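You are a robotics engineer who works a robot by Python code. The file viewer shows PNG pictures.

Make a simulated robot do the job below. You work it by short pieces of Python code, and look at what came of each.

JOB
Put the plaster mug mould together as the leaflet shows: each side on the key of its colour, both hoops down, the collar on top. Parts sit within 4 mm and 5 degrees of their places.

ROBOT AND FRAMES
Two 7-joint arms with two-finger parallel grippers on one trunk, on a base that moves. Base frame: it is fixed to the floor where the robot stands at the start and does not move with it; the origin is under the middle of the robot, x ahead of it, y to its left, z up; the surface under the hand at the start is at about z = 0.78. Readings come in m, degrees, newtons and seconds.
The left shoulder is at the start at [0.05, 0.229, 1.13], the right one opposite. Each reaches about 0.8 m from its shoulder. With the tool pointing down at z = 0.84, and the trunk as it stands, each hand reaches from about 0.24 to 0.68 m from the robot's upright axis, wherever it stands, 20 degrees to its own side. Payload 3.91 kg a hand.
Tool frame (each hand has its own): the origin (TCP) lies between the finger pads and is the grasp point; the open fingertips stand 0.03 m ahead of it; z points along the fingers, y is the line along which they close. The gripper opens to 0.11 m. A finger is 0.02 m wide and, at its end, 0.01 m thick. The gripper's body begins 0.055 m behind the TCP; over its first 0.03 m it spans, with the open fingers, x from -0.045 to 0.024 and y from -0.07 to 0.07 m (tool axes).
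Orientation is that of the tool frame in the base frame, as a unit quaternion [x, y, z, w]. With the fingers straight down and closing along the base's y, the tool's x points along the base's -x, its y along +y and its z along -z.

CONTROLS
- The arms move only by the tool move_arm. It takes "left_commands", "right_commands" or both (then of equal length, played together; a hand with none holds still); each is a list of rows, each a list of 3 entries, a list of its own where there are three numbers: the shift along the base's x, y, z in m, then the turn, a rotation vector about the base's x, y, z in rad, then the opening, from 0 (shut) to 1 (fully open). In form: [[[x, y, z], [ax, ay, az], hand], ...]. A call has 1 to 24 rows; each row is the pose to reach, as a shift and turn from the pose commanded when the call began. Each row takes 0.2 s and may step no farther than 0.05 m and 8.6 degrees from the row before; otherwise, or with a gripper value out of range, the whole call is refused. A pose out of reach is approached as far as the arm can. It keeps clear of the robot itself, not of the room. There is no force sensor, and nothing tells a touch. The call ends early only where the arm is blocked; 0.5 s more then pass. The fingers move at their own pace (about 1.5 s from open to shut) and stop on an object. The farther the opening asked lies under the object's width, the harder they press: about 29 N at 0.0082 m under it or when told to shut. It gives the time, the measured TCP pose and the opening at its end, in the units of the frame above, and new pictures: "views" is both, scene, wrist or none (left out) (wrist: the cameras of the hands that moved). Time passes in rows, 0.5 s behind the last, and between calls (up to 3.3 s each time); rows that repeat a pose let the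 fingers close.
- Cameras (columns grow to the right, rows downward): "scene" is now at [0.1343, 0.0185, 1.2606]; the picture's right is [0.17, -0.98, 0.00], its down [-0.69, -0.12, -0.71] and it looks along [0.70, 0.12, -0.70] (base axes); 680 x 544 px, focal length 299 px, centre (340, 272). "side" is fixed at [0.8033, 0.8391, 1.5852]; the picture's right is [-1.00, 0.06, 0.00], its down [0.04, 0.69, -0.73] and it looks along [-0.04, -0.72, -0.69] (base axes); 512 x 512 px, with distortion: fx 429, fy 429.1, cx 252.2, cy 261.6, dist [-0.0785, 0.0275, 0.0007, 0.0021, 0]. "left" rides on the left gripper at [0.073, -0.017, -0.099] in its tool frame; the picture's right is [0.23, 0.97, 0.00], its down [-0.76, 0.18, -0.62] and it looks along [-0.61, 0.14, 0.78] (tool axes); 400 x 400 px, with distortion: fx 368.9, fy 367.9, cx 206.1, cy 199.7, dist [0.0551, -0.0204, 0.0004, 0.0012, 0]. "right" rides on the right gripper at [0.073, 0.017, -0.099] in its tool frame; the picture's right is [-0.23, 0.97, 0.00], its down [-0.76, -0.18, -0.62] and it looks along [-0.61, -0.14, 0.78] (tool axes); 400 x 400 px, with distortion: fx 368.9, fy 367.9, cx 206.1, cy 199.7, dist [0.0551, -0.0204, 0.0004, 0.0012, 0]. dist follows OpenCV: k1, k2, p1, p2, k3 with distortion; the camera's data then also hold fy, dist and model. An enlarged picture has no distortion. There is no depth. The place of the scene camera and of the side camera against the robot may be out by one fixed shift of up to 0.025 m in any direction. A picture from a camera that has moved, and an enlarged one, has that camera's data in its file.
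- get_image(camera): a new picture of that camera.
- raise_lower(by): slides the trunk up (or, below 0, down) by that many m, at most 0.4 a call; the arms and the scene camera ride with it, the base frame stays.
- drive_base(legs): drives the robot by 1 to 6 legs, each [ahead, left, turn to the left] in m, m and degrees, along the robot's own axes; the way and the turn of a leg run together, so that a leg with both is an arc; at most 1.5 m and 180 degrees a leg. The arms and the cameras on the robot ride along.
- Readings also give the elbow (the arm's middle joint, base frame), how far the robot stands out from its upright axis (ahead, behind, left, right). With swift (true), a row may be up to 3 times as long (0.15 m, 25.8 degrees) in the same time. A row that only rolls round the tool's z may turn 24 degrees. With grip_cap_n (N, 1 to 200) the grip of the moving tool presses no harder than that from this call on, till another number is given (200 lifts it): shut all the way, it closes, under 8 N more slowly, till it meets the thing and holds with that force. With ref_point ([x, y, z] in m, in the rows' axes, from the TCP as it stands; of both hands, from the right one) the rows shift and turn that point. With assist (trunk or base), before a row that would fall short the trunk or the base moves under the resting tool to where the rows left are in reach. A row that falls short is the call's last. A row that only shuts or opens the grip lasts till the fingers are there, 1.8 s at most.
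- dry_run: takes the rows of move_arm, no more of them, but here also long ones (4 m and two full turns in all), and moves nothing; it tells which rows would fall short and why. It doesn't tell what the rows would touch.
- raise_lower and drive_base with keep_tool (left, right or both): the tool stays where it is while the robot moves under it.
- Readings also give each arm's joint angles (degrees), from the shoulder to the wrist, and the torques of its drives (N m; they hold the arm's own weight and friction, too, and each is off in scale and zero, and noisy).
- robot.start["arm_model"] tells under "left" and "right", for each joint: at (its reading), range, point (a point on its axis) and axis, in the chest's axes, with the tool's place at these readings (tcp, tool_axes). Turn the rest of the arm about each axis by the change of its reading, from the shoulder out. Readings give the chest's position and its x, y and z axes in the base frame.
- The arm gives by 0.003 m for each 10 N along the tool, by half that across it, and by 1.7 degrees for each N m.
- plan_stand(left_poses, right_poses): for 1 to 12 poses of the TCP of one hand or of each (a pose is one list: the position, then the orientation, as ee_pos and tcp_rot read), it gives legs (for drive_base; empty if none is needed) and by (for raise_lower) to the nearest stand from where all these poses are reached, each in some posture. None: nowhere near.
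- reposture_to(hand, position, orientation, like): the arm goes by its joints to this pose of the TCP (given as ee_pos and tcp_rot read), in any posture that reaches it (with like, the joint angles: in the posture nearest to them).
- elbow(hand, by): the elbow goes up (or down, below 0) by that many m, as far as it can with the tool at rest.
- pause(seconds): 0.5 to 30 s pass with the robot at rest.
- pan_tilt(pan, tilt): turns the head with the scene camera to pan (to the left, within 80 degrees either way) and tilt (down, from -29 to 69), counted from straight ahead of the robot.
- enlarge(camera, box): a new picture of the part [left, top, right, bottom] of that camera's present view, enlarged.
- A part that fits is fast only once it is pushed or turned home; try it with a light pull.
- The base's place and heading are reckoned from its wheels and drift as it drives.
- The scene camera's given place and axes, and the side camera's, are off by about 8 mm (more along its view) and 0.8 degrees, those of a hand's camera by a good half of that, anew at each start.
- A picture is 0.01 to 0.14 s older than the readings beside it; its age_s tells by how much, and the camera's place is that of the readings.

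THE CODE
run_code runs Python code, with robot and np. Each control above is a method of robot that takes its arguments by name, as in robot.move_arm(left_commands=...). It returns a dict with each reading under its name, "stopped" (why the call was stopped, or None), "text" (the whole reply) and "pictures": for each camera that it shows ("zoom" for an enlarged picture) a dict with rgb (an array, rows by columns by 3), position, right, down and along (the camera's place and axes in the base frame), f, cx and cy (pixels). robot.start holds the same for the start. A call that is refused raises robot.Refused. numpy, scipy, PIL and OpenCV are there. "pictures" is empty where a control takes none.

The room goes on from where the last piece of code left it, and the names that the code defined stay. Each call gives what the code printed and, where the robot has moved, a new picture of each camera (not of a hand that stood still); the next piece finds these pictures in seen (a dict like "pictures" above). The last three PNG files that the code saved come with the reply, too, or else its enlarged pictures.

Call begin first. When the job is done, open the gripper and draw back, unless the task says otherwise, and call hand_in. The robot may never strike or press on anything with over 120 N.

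Request:
begin()

```text
The code runs in /workdir/runs/start0.
time_s: 0.0
left_ee_pos: [0.3876, 0.225, 1.0497]
left_tcp_rot: [-0.001, 1.0, 0.0, 0.0]
left_grip_width: 0.1099
left_joint angles: [93.4, 54.9, -72.4, 116.6, 101.2, -107.1, 63.8]
left_joint torques: [8.58, -0.16, 4.87, -1.73, 0.03, -0.06, 0.05]
left_elbow: [0.2448, 0.4699, 1.1473]
right_ee_pos: [0.3892, -0.1511, 1.0816]
right_tcp_rot: [0.0, 1.0, 0.001, 0.0]
right_grip_width: 0.1102
right_joint angles: [98.0, 40.8, -72.2, 111.8, -75.1, 108.8, -105.6]
right_joint torques: [12.46, 0.07, 5.99, -1.53, 0.06, 0.02, 0.04]
right_elbow: [0.2958, -0.4149, 1.1711]
trunk travel left (down, up): [-0.35, 0.153]
robot x, y, heading: [-0.0003, -0.0002, 0.0]
stands out: [0.433, 0.295, 0.538, 0.483]
chest position: [0.0003, -0.0005, 1.1299]
chest axes: [[1.0, 0.0, 0.0], [0.0, 1.0, 0.0], [0.0, 0.0, 1.0]]
head pan, tilt: [10.0, 44.8]
at 0 s; pictures: scene, right, left, side
```

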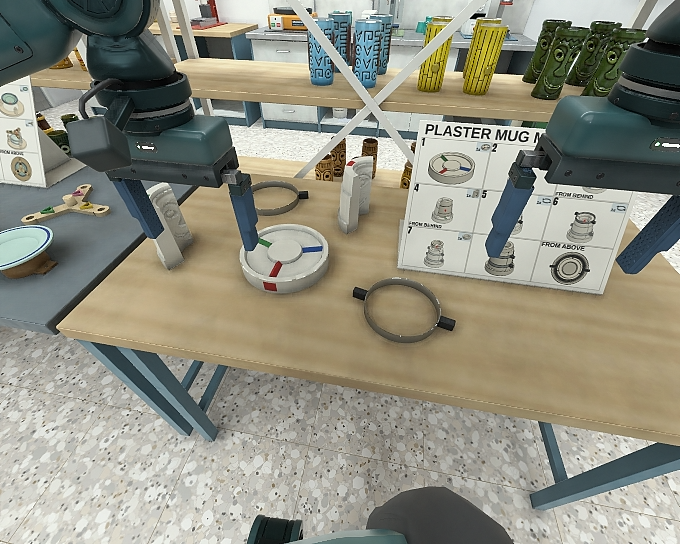

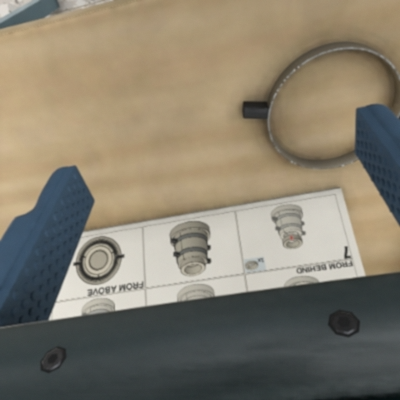

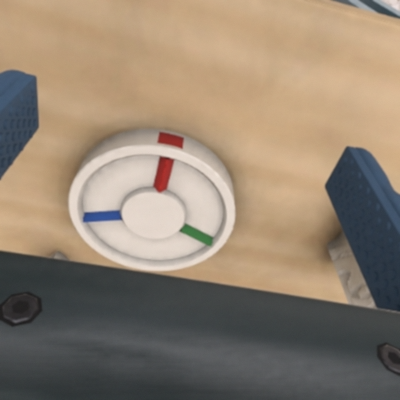

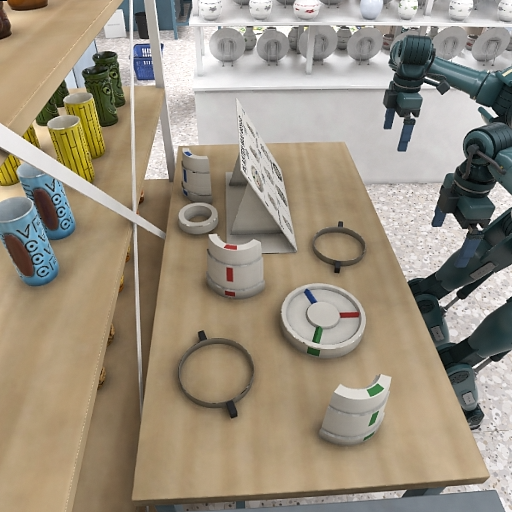

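```python
from PIL import Image
import cv2, json
def save(p,name):
    Image.fromarray(np.asarray(p['rgb'] if isinstance(p,dict) else p).astype(np.uint8)).save(name)
print(robot.start.keys())
print({k:v for k,v in robot.start['pictures']['scene'].items() if k!='rgb'})
print({k:v for k,v in robot.start['pictures']['side'].items() if k!='rgb'})
print({k:v for k,v in robot.start['pictures']['left'].items() if k!='rgb'})
print(robot.start['arm_model'])
r=robot.enlarge(camera='scene',box=[390,110,640,310]); save(r['pictures']['zoom'],'a.png')
r=robot.enlarge(camera='side',box=[160,130,330,310]); save(r['pictures']['zoom'],'b.png')
r=robot.enlarge(camera='side',box=[170,250,410,470]); save(r['pictures']['zoom'],'c.png')
print(r['text'])
```

```text
dict_keys(['stopped', 'text', 'time_s', 'left_ee_pos', 'left_tcp_rot', 'left_grip_width', 'left_joint angles', 'left_joint torques', 'left_elbow', 'right_ee_pos', 'right_tcp_rot', 'right_grip_width', 'right_joint angles', 'right_joint torques', 'right_elbow', 'trunk travel left (down, up)', 'robot x, y, heading', 'stands out', 'chest position', 'chest axes', 'head pan, tilt', 'pictures', 'arm_model'])
{'position': array([0.1343, 0.0185, 1.2606]), 'right': array([ 0.1736, -0.9848,  0.    ]), 'down': array([-0.6938, -0.1223, -0.7097]), 'along': array([ 0.699 ,  0.1232, -0.7045]), 'f': 298.8, 'cx': 340.0, 'cy': 272.0, 'age_s': 0.12}
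{'position': array([0.8033, 0.8391, 1.5852]), 'right': array([-0.9983,  0.058 ,  0.    ]), 'down': array([ 0.0399,  0.6864, -0.7262]), 'along': array([-0.0421, -0.725 , -0.6875]), 'f': 429.0, 'cx': 252.2, 'cy': 261.6, 'fy': 429.1, 'dist': array([-0.0785,  0.0275,  0.0007,  0.0021,  0.    ]), 'model': 'radial', 'age_s': 0.123}
{'position': array([0.3129, 0.2091, 1.148 ]), 'right': array([-0.2283,  0.9736, -0.0012]), 'down': array([0.7609, 0.1792, 0.6236]), 'along': array([ 0.6073,  0.1414, -0.7818]), 'f': 368.9, 'cx': 206.1, 'cy': 199.7, 'fy': 367.9, 'dist': array([ 0.0551, -0.0204,  0.0004,  0.0012,  0.    ]), 'model': 'radial', 'age_s': 0.131}
{'left': {'at': [93.37, 54.92, -72.44, 116.62, 101.22, -107.14, 63.76], 'range': [[-66.0, 170.0], [-23.0, 147.0], [-147.0, 147.0], [2.0, 144.0], [-164.0, 164.0], [-115.0, 115.0], [-172.0, 172.0]], 'point': [[0.05, 0.1646, 0.0], [0.05, 0.229, 0.0], [0.1034, 0.3051, 0.0031], [0.2431, 0.4717, 0.0174], [0.3008, 0.3992, 0.0495], [0.3872, 0.2245, 0.1097], [0.3872, 0.2244, 0.0547]], 'axis': [[0.0, -1.0, 0.0], [-0.0588, 0.0, 0.9983], [-0.5738, -0.8183, -0.0338], [0.3025, -0.1734, -0.9372], [-0.4234, 0.8565, -0.2952], [-0.8965, -0.443, 0.0003], [0.0, 0.0005, 1.0]], 'slides': [False, False, False, False, False, False, False], 'tcp': [0.3872, 0.2244, -0.0803], 'tool_axes': [[-1.0, -0.001, 0.0], [-0.001, 1.0, -0.0005], [0.0, -0.0005, -1.0]]}, 'right': {'at': [98.04, 40.84, -72.2, 111.78, -75.13, 108.84, -105.61], 'range': [[-66.0, 170.0], [-23.0, 147.0], [-147.0, 147.0], [2.0, 144.0], [-164.0, 164.0], [-115.0, 115.0], [-172.0, 172.0]], 'point': [[0.05, -0.1646, 0.0], [0.05, -0.229, 0.0], [0.1197, -0.2898, 0.0098], [0.2937, -0.4173, 0.0406], [0.3364, -0.3366, 0.0764], [0.3883, -0.1506, 0.1423], [0.3883, -0.1506, 0.0873]], 'axis': [[0.0, -1.0,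 0.0], [0.1398, 0.0, -0.9902], [0.7492, -0.6539, 0.1058], [-0.3311, -0.2313, 0.9148], [0.2549, 0.9115, 0.3227], [-0.9631, 0.2693, 0.0], [-0.0001, -0.0001, -1.0]], 'slides': [False, False, False, False, False, False, False], 'tcp': [0.3883, -0.1507, -0.0477], 'tool_axes': [[-1.0, 0.0001, 0.0001], [0.0001, 1.0, -0.0001], [-0.0001, -0.0001, -1.0]]}}
2.09 times; it has an f, cx and cy of its own
at 0 s; pictures: a.png, b.png, c.png
```

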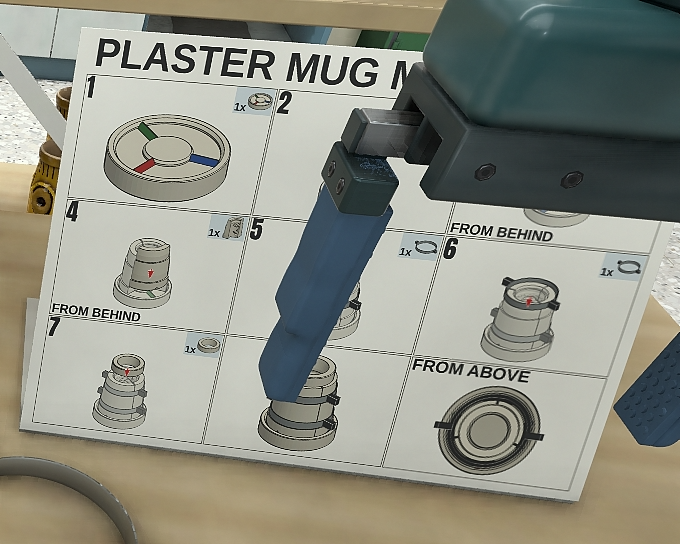

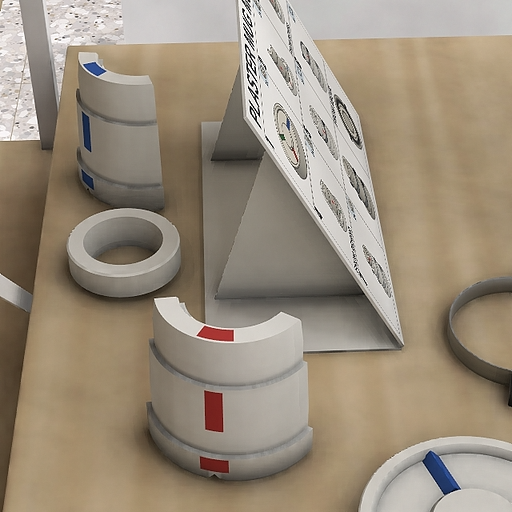

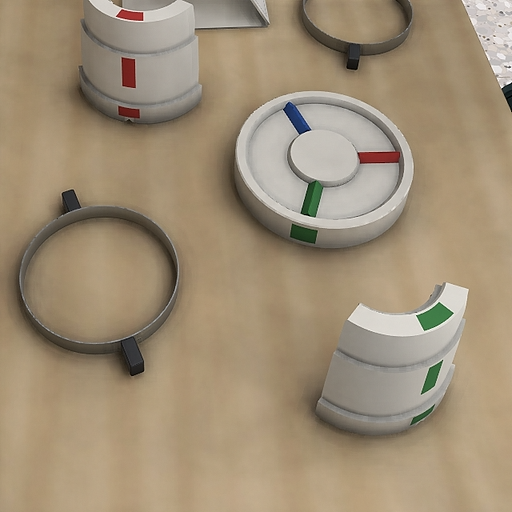

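```python
from scipy.spatial.transform import Rotation as Rot
L=[];Rr=[]
for i in range(1,7):
    t=i/6
    L.append([[-0.08*t,0.16*t,0.04*t],[0,0,0],1.0])
    Rr.append([[-0.08*t,-0.22*t,0.0],[0,0,0],1.0])
r=robot.move_arm(left_commands=L,right_commands=Rr,views='scene'); print(r['text'])
r=robot.enlarge(camera='scene',box=[395,110,635,302]); save(r['pictures']['zoom'],'a.png')
r=robot.enlarge(camera='scene',box=[470,135,620,255]); save(r['pictures']['zoom'],'b.png')
r=robot.enlarge(camera='scene',box=[395,190,545,300]); save(r['pictures']['zoom'],'c.png')
```

```text
time_s: 1.7
left_ee_pos: [0.3066, 0.3827, 1.0893]
left_tcp_rot: [0.0, 1.0, -0.001, 0.0]
left_grip_width: 0.1099
left_joint angles: [98.6, 86.7, -68.3, 121.5, 107.5, -115.0, 38.9]
left_joint torques: [4.37, -2.29, 3.84, -1.99, -0.15, -0.18, 0.1]
left_elbow: [0.0847, 0.5384, 1.1483]
right_ee_pos: [0.308, -0.3714, 1.0828]
right_tcp_rot: [0.0, 1.0, 0.001, 0.001]
right_grip_width: 0.1102
right_joint angles: [104.6, 86.0, -75.7, 123.0, -72.3, 113.2, -139.2]
right_joint torques: [6.01, -2.37, 5.49, -1.88, -0.04, 0.13, 0.09]
right_elbow: [0.0888, -0.5352, 1.1491]
left joints allow a turn about the tool's z of: [210.0, -130.0]
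right joints allow a turn about the tool's z of: [310.0, -30.0]
trunk travel left (down, up): [-0.35, 0.153]
robot x, y, heading: [-0.0003, -0.0002, 0.0]
stands out: [0.356, 0.295, 0.6, 0.599]
chest position: [0.0006, -0.0005, 1.1339]
chest axes: [[1.0, 0.0, -0.0002], [0.0, 1.0, 0.0], [0.0002, 0.0, 1.0]]
head pan, tilt: [10.0, 44.8]
at 2 s; pictures: scene, right, left, side, a.png, b.png, c.png
```

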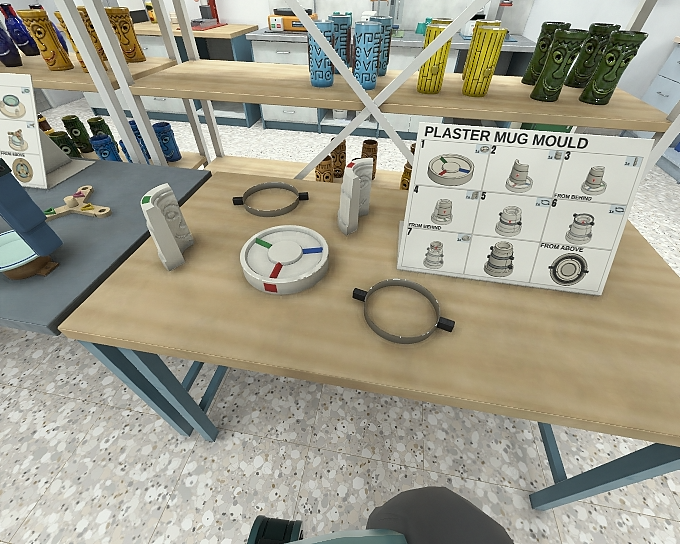

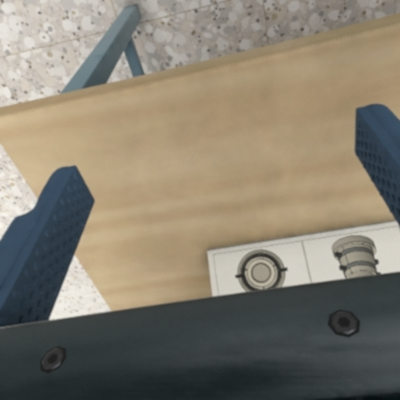

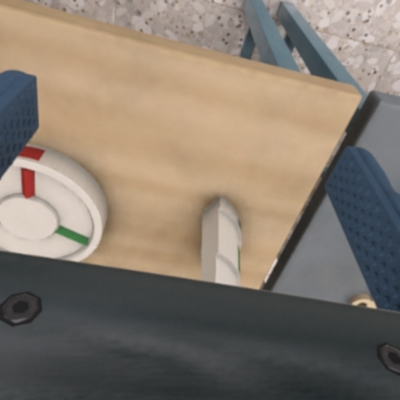

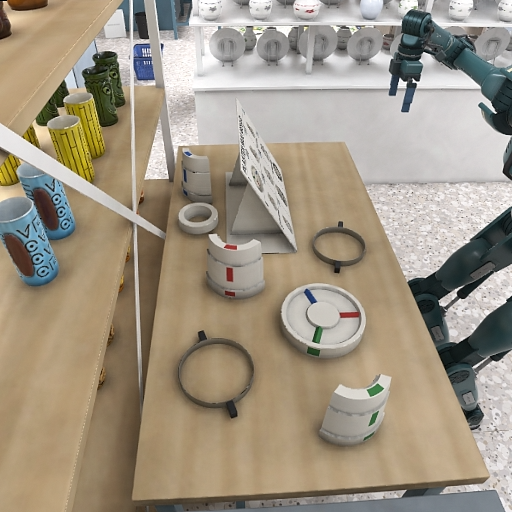

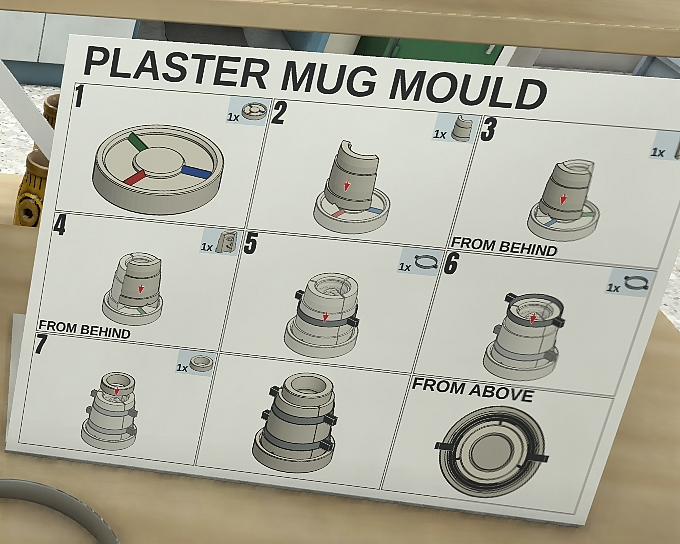

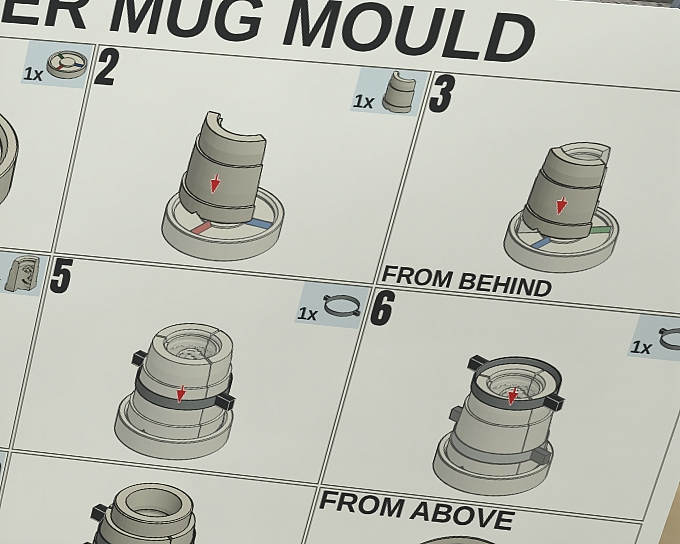

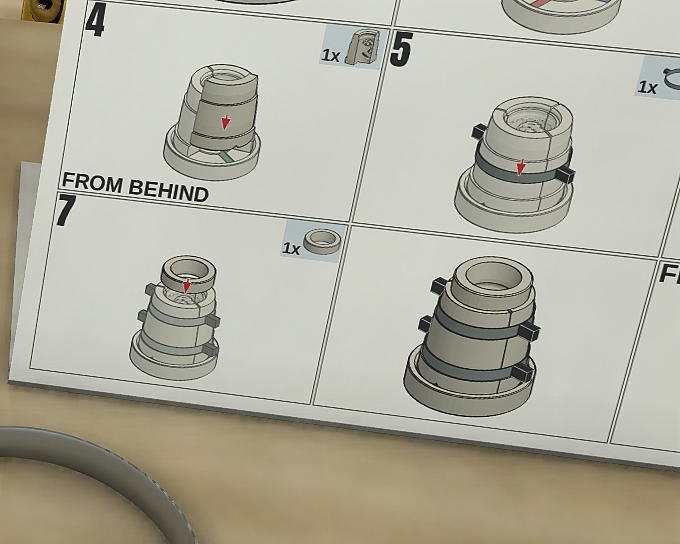

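```python
r=robot.enlarge(camera='scene',box=[515,225,625,305]); save(r['pictures']['zoom'],'a.png')
r=robot.enlarge(camera='scene',box=[455,215,555,295]); save(r['pictures']['zoom'],'b.png')
r=robot.enlarge(camera='scene',box=[415,135,545,225]); save(r['pictures']['zoom'],'c.png')
```

```text
at 2 s; pictures: a.png, b.png, c.png
```

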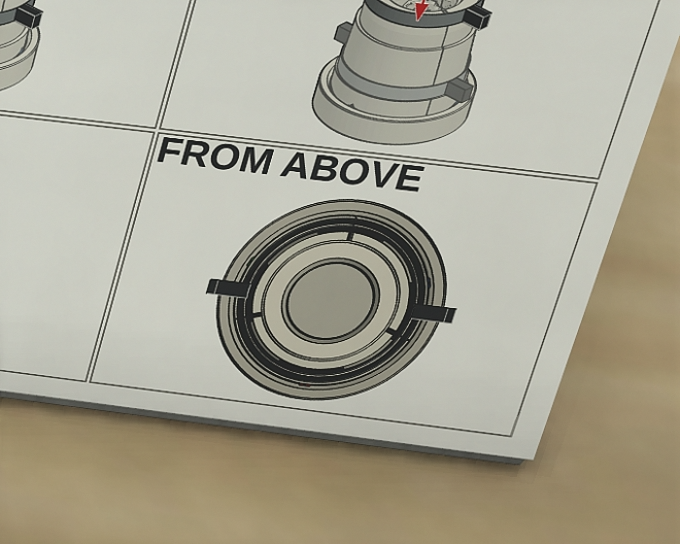

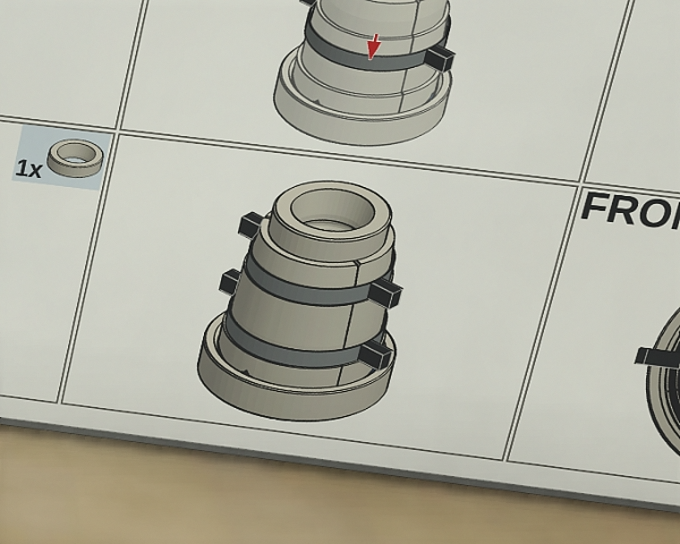

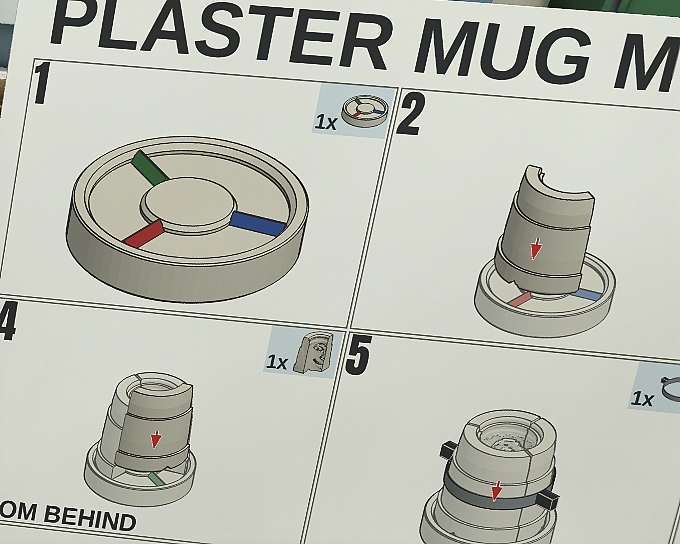

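```python
def cam(p):
    return {k:v for k,v in p.items() if k!='rgb'}
def Kd(p):
    K=np.array([[p['f'],0,p['cx']],[0,p.get('fy',p['f']),p['cy']],[0,0,1.]])
    d=np.array(p.get('dist',np.zeros(5)),float)
    return K,d
def Rc(p):
    M=np.stack([p['right'],p['down'],p['along']],1).astype(float)
    U,_,V=np.linalg.svd(M); return U@V
def ray(p,uv):
    K,d=Kd(p)
    n=cv2.undistortPoints(np.array(uv,float).reshape(-1,1,2),K,d).reshape(-1,2)
    v=np.c_[n,np.ones(len(n))]@Rc(p).T
    return v/np.linalg.norm(v,axis=1,keepdims=True)
def onz(p,uv,z):
    v=ray(p,uv); o=np.array(p['position'])
    return o+v*((z-o[2])/v[:,2:3])
def proj(p,X):
    K,d=Kd(p); X=np.array(X,float).reshape(-1,3)
    Xc=(X-np.array(p['position']))@Rc(p)
    return cv2.projectPoints(Xc,np.zeros(3),np.zeros(3),K,d)[0].reshape(-1,2)
def tri(obs):
    A=np.zeros((3,3));b=np.zeros(3);rs=[]
    for p,uv in obs:
        v=ray(p,uv)[0];M=np.eye(3)-np.outer(v,v);A+=M;b+=M@np.array(p['position']);rs.append((M,np.array(p['position'])))
    X=np.linalg.solve(A,b)
    return X,[np.linalg.norm(M@(X-o)) for M,o in rs]
np.set_printoptions(precision=4,suppress=True,linewidth=150)
S=seen['scene'];D=seen['side']
print('base ctr',tri([(S,(285,251)),(D,(322,314))]))
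print('red top',tri([(S,(351,164)),(D,(231,247))]))
print('green top',tri([(S,(146,199)),(D,(376,389))]))
print('table corner FL',tri([(S,(57,327)),(D,(490,477))]))
print('table corner BL',tri([(S,(213,172)),(D,(132,500))]))
print('hoop near',tri([(S,(402,308)),(D,(339,244))]))
print('hoop far',tri([(S,(271,197)),(D,(216,371))]))
print('leaflet top-left',tri([(S,(419,122)),(D,(241,174))]))
print('leaflet top-right',tri([(S,(654,138)),(D,(236,98))]))
print('side on z .78', onz(D,[(178,147),(344,142),(490,477),(132,500),(198,222),(197,197)],0.78))
print('scene on z .78', onz(S,[(57,327),(213,172),(679,437),(398,268),(602,295)],0.78))
r=robot.enlarge(camera='side',box=[380,180,512,440]); save(r['pictures']['zoom'],'a.png')
r=robot.enlarge(camera='left',box=[0,120,280,300]); save(r['pictures']['zoom'],'b.png')
r=robot.enlarge(camera='scene',box=[120,140,400,330]); save(r['pictures']['zoom'],'c.png')
print(cam(r['pictures']['zoom']))
```

```text
base ctr (array([0.6087, 0.2256, 0.8305]), [np.float64(0.0004580191573874096), np.float64(0.0004580191573873105)])
red top (array([0.8097, 0.1123, 0.946 ]), [np.float64(0.0016444956218813617), np.float64(0.0016444956218814714)])
green top (array([0.579 , 0.4865, 0.9506]), [np.float64(0.001102411722078312), np.float64(0.0011024117220783743)])
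table corner FL (array([0.3627, 0.5923, 0.7984]), [np.float64(0.002498018584578631), np.float64(0.002498018584578778)])
table corner BL (array([0.9908, 0.5947, 0.8012]), [np.float64(0.005441331607625205), np.float64(0.0054413316076249675)])
hoop near (array([ 0.5117, -0.0374,  0.807 ]), [np.float64(0.0007344510876468059), np.float64(0.0007344510876467753)])
hoop far (array([0.8507, 0.3472, 0.8105]), [np.float64(0.000724898749381372), np.float64(0.0007248987493813611)])
leaflet top-left (array([ 0.7804, -0.024 ,  1.0541]), [np.float64(0.004393193513024704), np.float64(0.004393193513024893)])
leaflet top-right (array([ 0.7786, -0.4449,  1.0566]), [np.float64(0.0014880615337746043), np.float64(0.0014880615337743664)])
side on z .78 [[ 1.0024 -0.6675  0.78  ]
 [ 0.3557 -0.6698  0.78  ]
 [ 0.3548  0.5854  0.78  ]
 [ 1.      0.5837  0.78  ]
 [ 0.9081 -0.1939  0.78  ]
 [ 0.916  -0.3263  0.78  ]]
scene on z .78 [[ 0.37    0.6173  0.78  ]
 [ 1.0225  0.6223  0.78  ]
 [ 0.3606 -0.4499  0.78  ]
 [ 0.6508 -0.0276  0.78  ]
 [ 0.6428 -0.4593  0.78  ]]
{'position': array([0.1344, 0.0186, 1.2639]), 'right': array([ 0.1736, -0.9848,  0.    ]), 'down': array([-0.6939, -0.1223, -0.7096]), 'along': array([ 0.6989,  0.1232, -0.7046]), 'f': 725.7, 'cx': 534.3, 'cy': 361.9, 'age_s': 0.117}
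at 2 s; pictures: a.png, b.png, c.png
```

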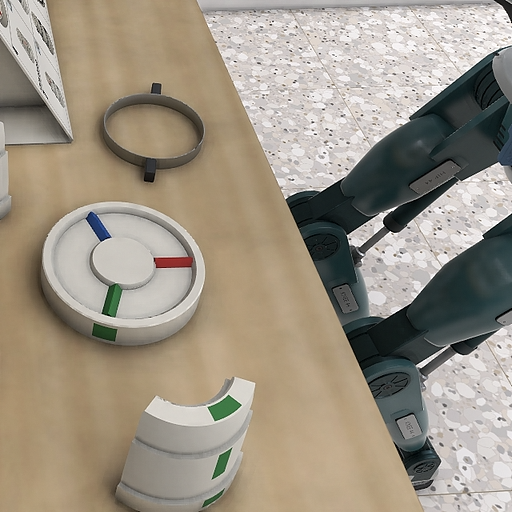

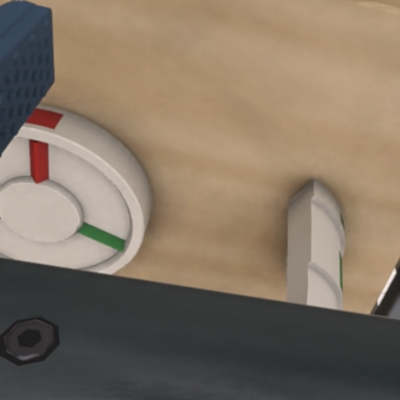

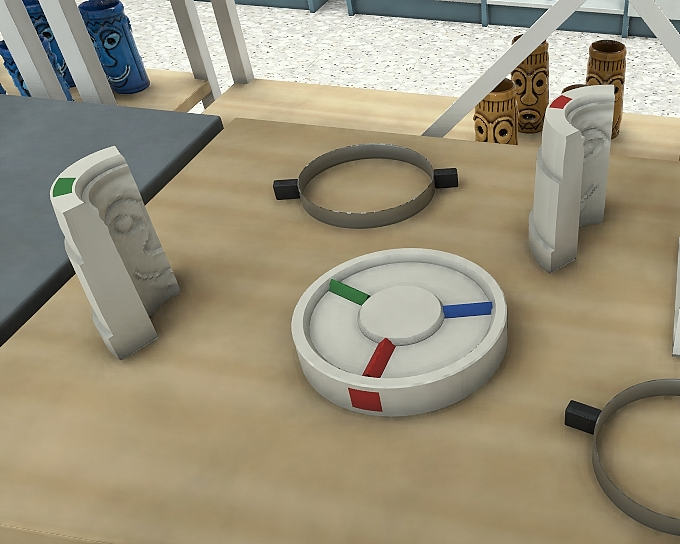

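```python
r=robot.pan_tilt(pan=0,tilt=69); save(r['pictures']['scene'],'a.png'); Pdown=r['pictures']['scene']
r=robot.pan_tilt(pan=-50,tilt=40); save(r['pictures']['scene'],'b.png'); Pright=r['pictures']['scene']
r=robot.pan_tilt(pan=0,tilt=10); save(r['pictures']['scene'],'c.png'); Pfront=r['pictures']['scene']
print(cam(Pdown),cam(Pright),cam(Pfront))
r=robot.pan_tilt(pan=10,tilt=44.8)
qd=[0,1,0,0]
for hand,p in [('right',[0.92,-0.33,0.91]),('right',[0.91,-0.19,0.80]),('left',[0.91,-0.19,0.80]),('left',[0.85,0.35,0.80]),('left',[0.81,0.11,0.91])]:
    try:
        r=robot.plan_stand(**{hand+'_poses':[p+qd]}); print(hand,p,r['text'])
    except Exception as e: print(e)
```

```text
{'position': array([0.0981, 0.0001, 1.2268]), 'right': array([ 0.001, -1.   ,  0.   ]), 'down': array([-0.9317, -0.001 , -0.3633]), 'along': array([ 0.3633,  0.0004, -0.9317]), 'f': 298.8, 'cx': 340.0, 'cy': 272.0, 'age_s': 0.129} {'position': array([ 0.1012, -0.0859,  1.2729]), 'right': array([-0.7667, -0.642 ,  0.    ]), 'down': array([-0.4133,  0.4936, -0.7652]), 'along': array([ 0.4912, -0.5867, -0.6438]), 'f': 298.8, 'cx': 340.0, 'cy': 272.0, 'age_s': 0.107} {'position': array([ 0.1572, -0.    ,  1.3375]), 'right': array([-0.0005, -1.    ,  0.    ]), 'down': array([-0.1731,  0.0001, -0.9849]), 'along': array([ 0.9849, -0.0005, -0.1731]), 'f': 298.8, 'cx': 340.0, 'cy': 272.0, 'age_s': 0.118}
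right [0.92, -0.33, 0.91] legs: [[0.15, -0.3, 0.0], [0.0, 0.0, 90.0]]
by: 0.0
right [0.91, -0.19, 0.8] legs: [[0.15, -0.075, 0.0], [0.0, 0.0, 60.0]]
by: -0.2
left [0.91, -0.19, 0.8] legs: [[0.15, -0.225, 0.0], [0.0, 0.0, -60.0]]
by: -0.2
left [0.85, 0.35, 0.8] legs: [[0.15, 0.225, 0.0], [0.0, 0.0, -60.0]]
by: -0.2
left [0.81, 0.11, 0.91] legs: [[0.15, -0.075, 0.0], [0.0, 0.0, -30.0]]
by: 0.0
at 8 s; pictures: scene, side, a.png, b.png, c.png
```

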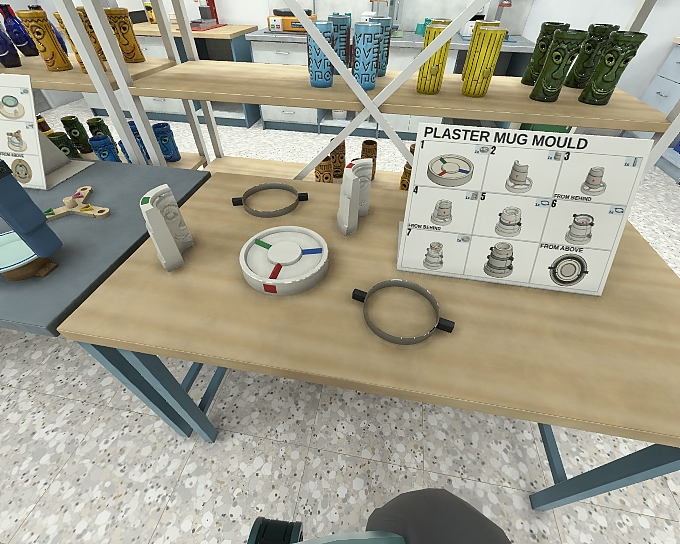

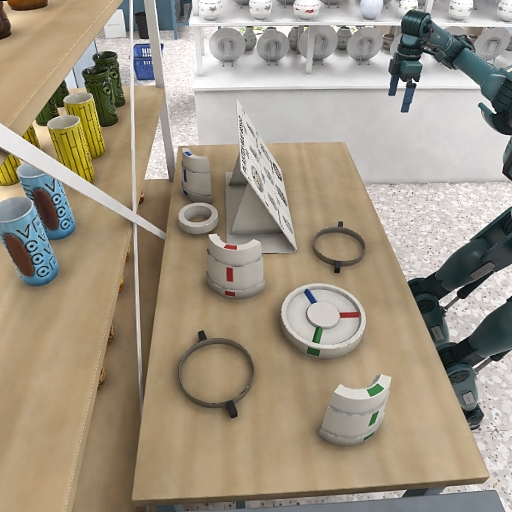

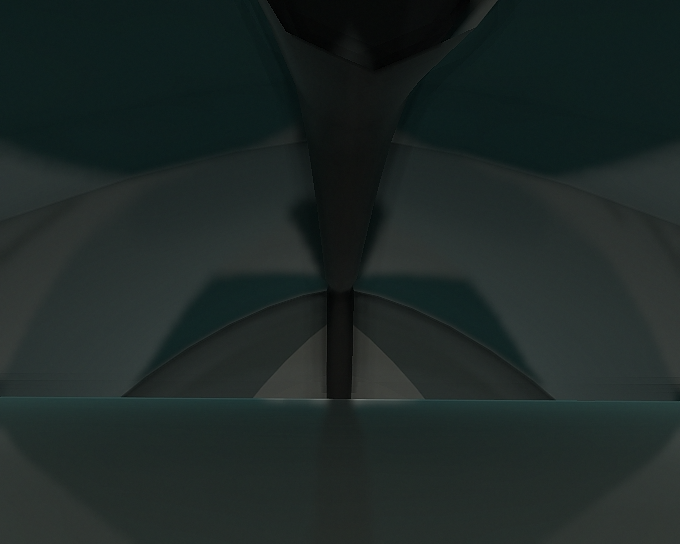

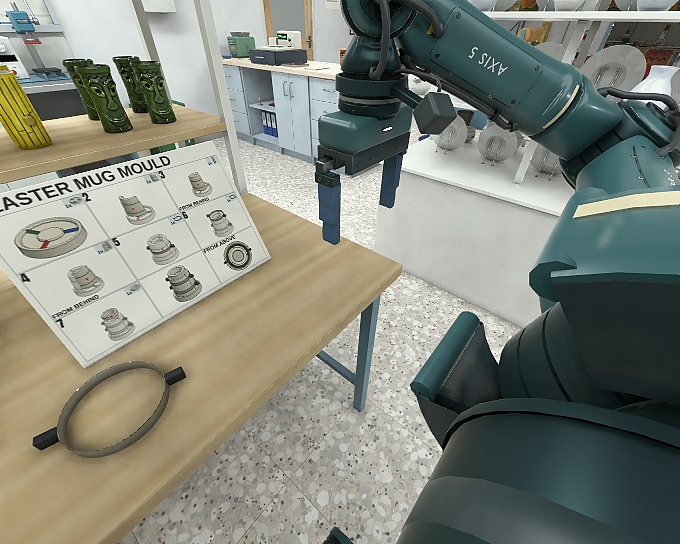

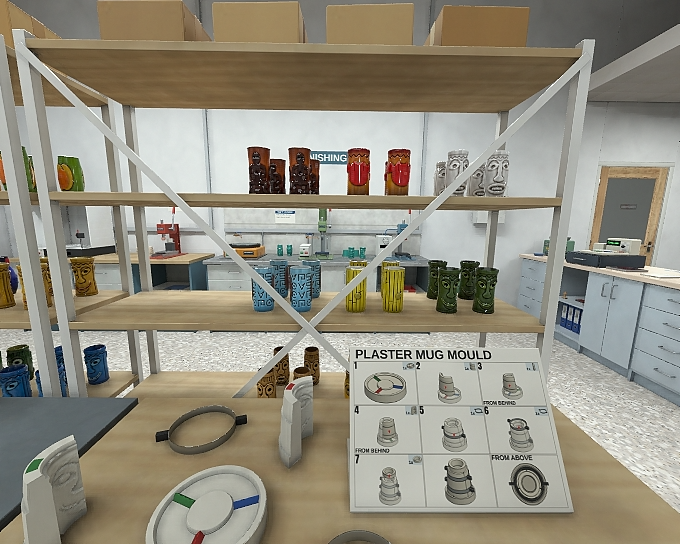

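```python
ST={}
def upd(r):
    for k,v in r.items():
        if k not in('pictures','text'): ST[k]=v
    return r
upd(robot.pause(seconds=0.5))
def pose(h):
    return np.array(ST[h+'_ee_pos'],float),Rot.from_quat(ST[h+'_tcp_rot'])
GR={'left':1.0,'right':1.0}
RD=Rot.from_quat([0,1,0,0])
def Rz(a): return Rot.from_euler('z',a,degrees=True)
def Rax(ax,a): 
    ax=np.array(ax,float); return Rot.from_rotvec(ax/np.linalg.norm(ax)*np.radians(a))
def rows_to(h,p,R,g=None,step=0.04,astep=7.5,nmin=1):
    p0,R0=pose(h)
    dp=np.zeros(3) if p is None else np.array(p,float)-p0
    rv=np.zeros(3) if R is None else (R*R0.inv()).as_rotvec()
    n=int(max(nmin,np.ceil(np.linalg.norm(dp)/step),np.ceil(np.degrees(np.linalg.norm(rv))/astep)))
    g=GR[h] if g is None else g
    return [[(dp*i/n).tolist(),(rv*i/n).tolist(),float(g)] for i in range(1,n+1)]
def status(h):
    p,R=pose(h)
    M=R.as_matrix()
    return f"{h} p={p} x={np.round(M[:,0],3)} z={np.round(M[:,2],3)} w={ST[h+'_grip_width']} q={ST[h+'_joint angles']} elb={ST[h+'_elbow']}"
def go(h,p=None,R=None,g=None,step=0.04,astep=7.5,views=None,quiet=False,**kw):
    while True:
        rows=rows_to(h,p,R,g,step,astep)
        more=len(rows)>24
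        rows=rows[:24]
        a={h+'_commands':rows}
        if views and not more: a['views']=views
        r=upd(robot.move_arm(**a,**kw))
        if g is not None: GR[h]=g
        if r['stopped']: print('STOPPED',r['stopped']); break
        if not more: break
    if not quiet: print(status(h))
    return r
def rel(h,d,rv=(0,0,0),g=None,step=0.04,astep=7.5,hold=0,quiet=False,**kw):
    d=np.array(d,float);rv=np.array(rv,float)
    n=int(max(1,np.ceil(np.linalg.norm(d)/step-1e-9),np.ceil(np.degrees(np.linalg.norm(rv))/astep-1e-9)))
    g=GR[h] if g is None else g
    rows=[[(d*i/n).tolist(),(rv*i/n).tolist(),float(g)] for i in range(1,n+1)]
    rows+= [rows[-1]]*hold
    r=upd(robot.move_arm(**{h+'_commands':rows},**kw)); GR[h]=g
    if r['stopped']: print('STOPPED',r['stopped'])
    if not quiet: print(status(h))
    return r
def dry(h,p,R):
    return robot.dry_run(**{h+'_commands':rows_to(h,p,R,step=0.1,astep=20)})['text']
def snap(c,box=None):
    if box is None: r=robot.get_image(camera=c); P=r['pictures'][c]
    else: r=robot.enlarge(camera=c,box=[float(b) for b in box]); P=r['pictures']['zoom']
    P=dict(P); P['cam']=c; P['st']=dict(ST); return P
print(dry('left',[0.30,0.36,1.05],Rz(-120)*RD))
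go('left',[0.30,0.36,1.05],Rz(-120)*RD)
P=snap('left'); save(P,'a.png'); Pbody1=P
print(cam(P)['position'],P['along'])
print('counter',onz(D,[(350,183),(440,183)],0.02))
print('brace',tri([(Pfront,(307,327)),(D,(134,214))]))
```

```text
every row is in reach
left p=[0.2996 0.3615 1.0503] x=[0.502 0.865 0.   ] z=[-0.004  0.002 -1.   ] w=0.1099 q=[88.6, 88.0, -65.1, 128.1, 104.9, -108.5, -77.6] elb=[0.0799, 0.5385, 1.1426]
[0.321  0.4345 1.1472] [-0.183  -0.5929 -0.7842]
counter [[ 0.0168 -1.5304  0.02  ]
 [-0.5931 -1.5044  0.02  ]]
brace (array([1.012 , 0.095 , 1.0259]), [np.float64(0.006712677424711547), np.float64(0.006712677424711323)])
at 12 s; pictures: scene, left, side, a.png
```

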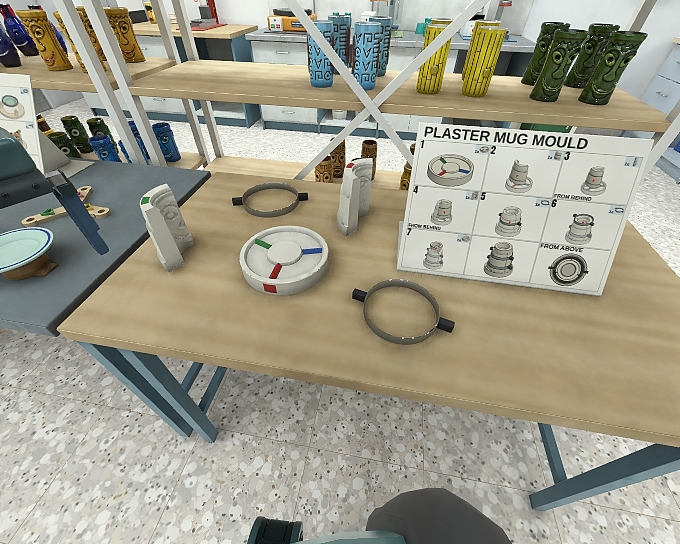

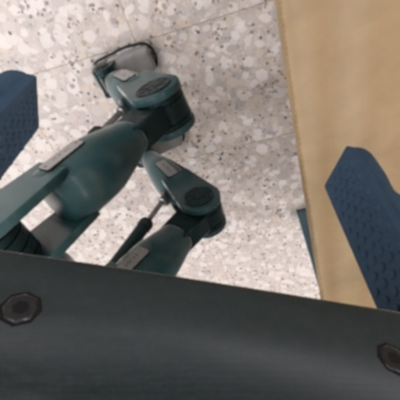

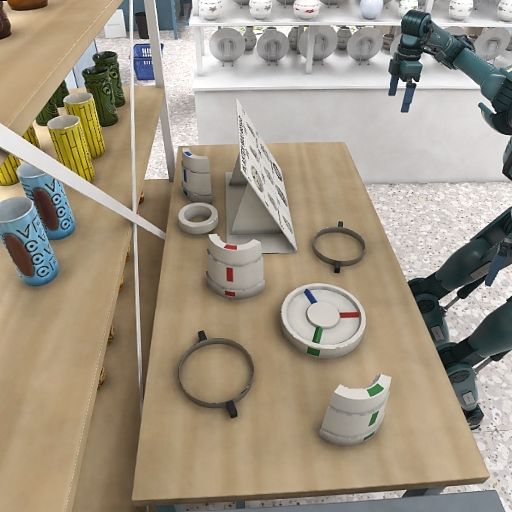

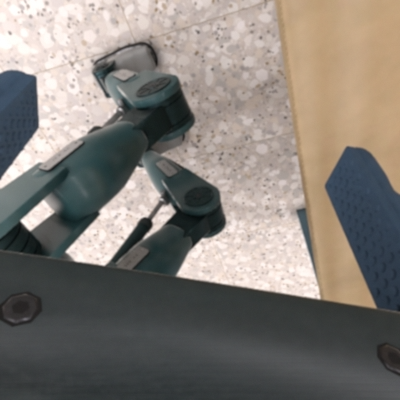

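```python
Rt=Rz(-120)*Rax([0,1,0],-35)*RD
print(Rt.as_matrix())
print(dry('left',[0.30,0.36,1.05],Rt))
go('left',[0.30,0.36,1.05],Rt)
P=snap('left'); Pbody2=P
im=P['rgb'].copy(); im=cv2.resize(im,None,fx=2,fy=2,interpolation=cv2.INTER_CUBIC)
for x in (0,0.1,0.2,0.3):
    for z in (0.6,0.78,0.9,1.0):
        u=proj(P,[x,0,z])[0]*2
        if abs(u).max()<3000:
            cv2.circle(im,(int(u[0]),int(u[1])),3,(255,0,0),-1); cv2.putText(im,f'{x},{z}',(int(u[0])+3,int(u[1])),0,0.4,(255,255,0),1)
save(im,'a.png')
```

```text
[[ 0.4096  0.866  -0.2868]
 [ 0.7094 -0.5    -0.4967]
 [-0.5736  0.     -0.8192]]
every row is in reach
left p=[0.3017 0.3605 1.0505] x=[ 0.408  0.71  -0.573] z=[-0.282 -0.499 -0.82 ] w=0.1099 q=[82.1, 89.1, -68.5, 109.1, 130.3, -105.6, -90.2] elb=[0.073, 0.5397, 1.1382]
at 13 s; pictures: scene, left, side, a.png
```

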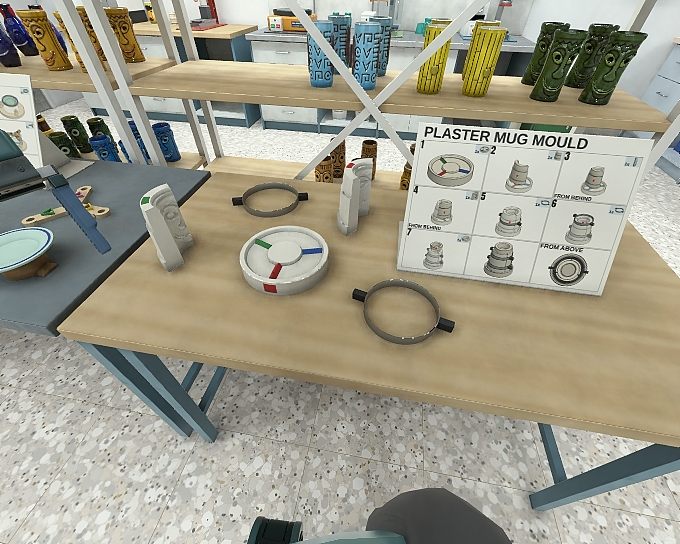

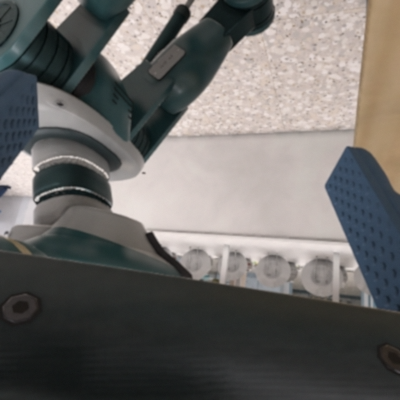

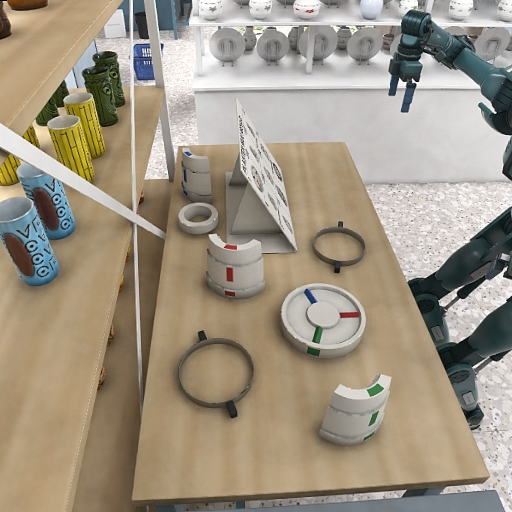

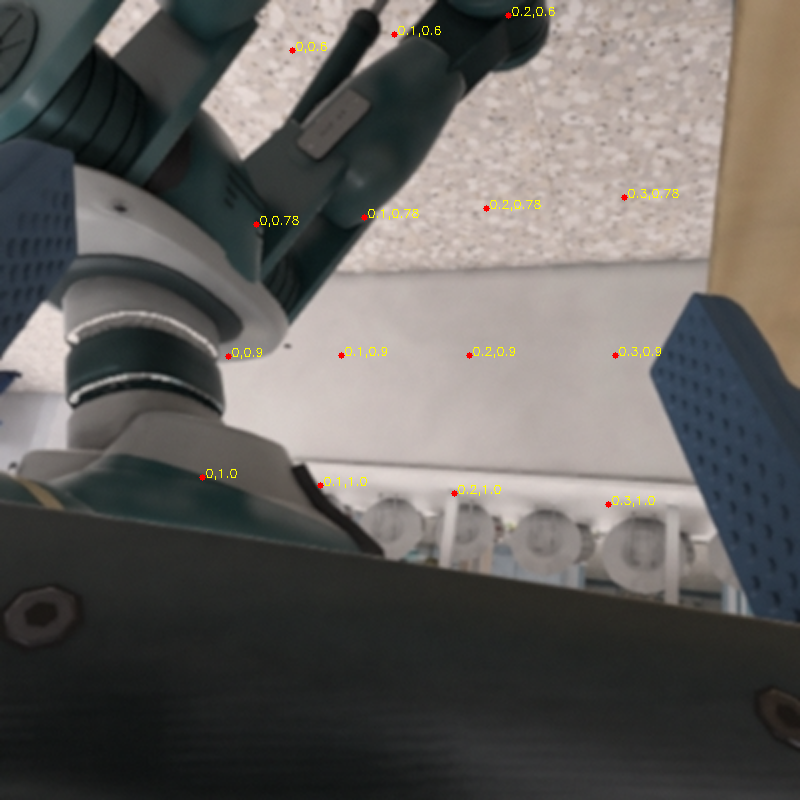

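```python
go('left',[0.33,0.36,1.10],RD)
r=upd(robot.drive_base(legs=[[0.2,0.0,0.0]])); print(r['text'])
r=upd(robot.pan_tilt(pan=25,tilt=45))
```

```text
left p=[0.3291 0.3591 1.1015] x=[-1.     0.    -0.002] z=[ 0.002  0.004 -1.   ] w=0.1099 q=[99.3, 79.8, -68.9, 119.3, 107.2, -115.2, 43.7] elb=[0.1219, 0.5296, 1.1574]
time_s: 19.4
left_ee_pos: [0.5247, 0.3623, 1.0987]
left_tcp_rot: [-0.002, 1.0, 0.002, 0.001]
left_grip_width: 0.1099
left_joint angles: [99.1, 80.0, -68.8, 119.4, 107.2, -115.1, 43.6]
left_joint torques: [5.52, -1.77, 4.71, -2.11, 0.02, -0.07, 0.05]
left_elbow: [0.3198, 0.5319, 1.1562]
right_ee_pos: [0.509, -0.3686, 1.0827]
right_tcp_rot: [-0.002, 1.0, 0.001, 0.0]
right_grip_width: 0.1102
right_joint angles: [100.9, 86.0, -72.6, 123.4, -72.9, 112.8, -139.0]
right_joint torques: [6.37, -1.1, 5.39, -1.56, 0.03, 0.0, 0.07]
right_elbow: [0.2886, -0.534, 1.1525]
trunk travel left (down, up): [-0.358, 0.145]
robot x, y, heading: [0.1985, -0.0, 0.4]
stands out: [0.377, 0.295, 0.596, 0.6]
chest position: [0.1981, 0.0022, 1.1382]
chest axes: [[1.0, 0.0047, -0.0002], [-0.0047, 1.0, 0.0], [0.0002, 0.0, 1.0]]
head pan, tilt: [9.9, 44.7]
at 21 s; pictures: scene, right, left, side
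```

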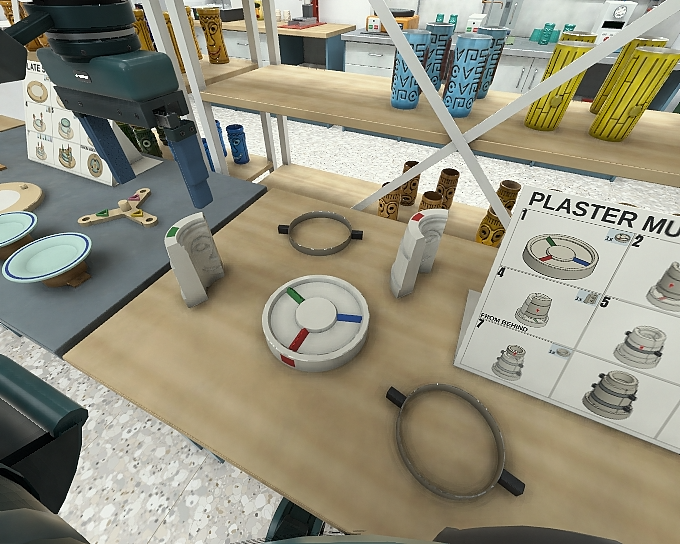

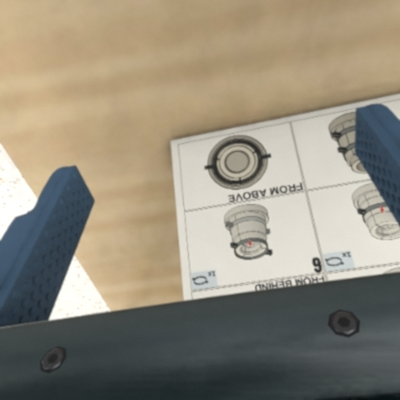

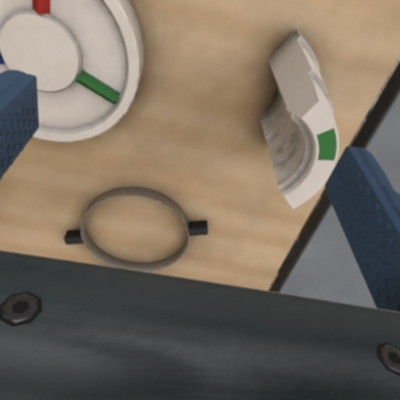

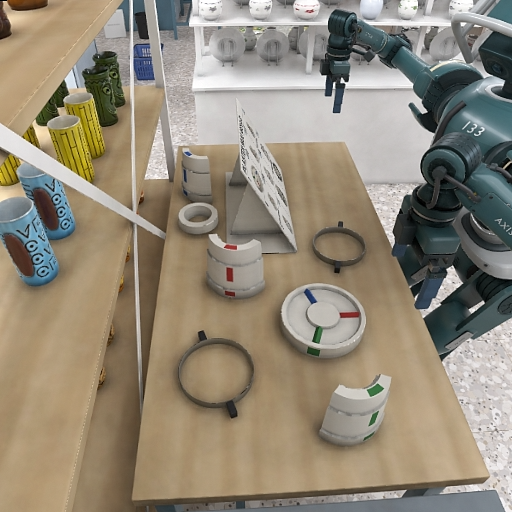

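```python
def boxat(P,X,half,aspect=1.0):
    u=proj(P,X)[0]; H,W=P['rgb'].shape[:2]
    hx=half*aspect;hy=half
    cx=np.clip(u[0],hx,W-hx);cy=np.clip(u[1],hy,H-hy)
    return [round(cx-hx),round(cy-hy),round(cx+hx),round(cy+hy)]
def zoom(c,X,size):
    # size: metres to be covered
    P=snap(c); d=np.dot(np.array(X)-P['position'],P['along'])
    H,W=P['rgb'].shape[:2]
    half=min(size/2/d*P['f'],H/2)
    return snap(c,boxat(P,X,half,W/H))
B0=np.array([0.609,0.226,0.81])
Zs1=zoom('scene',[0.609,0.226,0.825],0.2); save(Zs1,'a.png')
Zd1=zoom('side',[0.609,0.226,0.825],0.22); save(Zd1,'b.png')
go('left',[0.55,0.22,1.02],RD)
go('left',[0.55,0.22,0.97],RD)
P=snap('left',[60,0,340,280]); save(P,'c.png'); print(cam(P))
```

```text
left p=[0.5518 0.2195 1.0199] x=[-1.    -0.008 -0.002] z=[ 0.002  0.002 -1.   ] w=0.1099 q=[91.6, 58.3, -76.4, 125.9, 99.4, -101.7, 68.8] elb=[0.4242, 0.4851, 1.1479]
left p=[0.5511 0.2211 0.9714] x=[-1.     0.002  0.006] z=[-0.006 -0.008 -1.   ] w=0.1099 q=[85.2, 60.0, -79.5, 127.7, 92.5, -96.2, 67.3] elb=[0.4196, 0.4901, 1.1241]
{'position': array([0.4767, 0.2049, 1.0712]), 'right': array([-0.2248,  0.9744, -0.0071]), 'down': array([0.7653, 0.1811, 0.6176]), 'along': array([ 0.6031,  0.1334, -0.7865]), 'f': 531.0, 'cx': 208.8, 'cy': 284.3, 'age_s': 0.126, 'cam': 'left', 'st': {'stopped': None, 'time_s': 23.0, 'left_ee_pos': [0.5511, 0.2211, 0.9714], 'left_tcp_rot': [0.001, 1.0, -0.004, -0.003], 'left_grip_width': 0.1099, 'left_joint angles': [85.2, 60.0, -79.5, 127.7, 92.5, -96.2, 67.3], 'left_joint torques': [7.28, 0.7, 4.8, -0.87, -0.08, 0.03, -0.07], 'left_elbow': [0.4196, 0.4901, 1.1241], 'right_ee_pos': [0.5094, -0.3686, 1.0829], 'right_tcp_rot': [-0.002, 1.0, 0.001, 0.0], 'right_grip_width': 0.1102, 'right_joint angles': [100.9, 86.0, -72.6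, 123.4, -72.8, 112.9, -139.0], 'right_joint torques': [6.31, -1.09, 5.32, -1.53, -0.02, 0.02, 0.06], 'right_elbow': [0.2893, -0.5352, 1.1506], 'trunk travel left (down, up)': [-0.358, 0.145], 'robot x, y, heading': [0.1992, -0.0006, 0.3], 'stands out': [0.398, 0.295, 0.549, 0.6], 'chest position': [0.199, 0.0016, 1.1372], 'chest axes': [[1.0, 0.0047, 0.0], [-0.0047, 1.0, -0.0001], [0.0, 0.0001, 1.0]], 'head pan, tilt': [24.9, 45.1], "left joints allow a turn about the tool's z of": [240.0, -100.0]}}
at 23 s; pictures: scene, left, side, a.png, b.png, c.png
```

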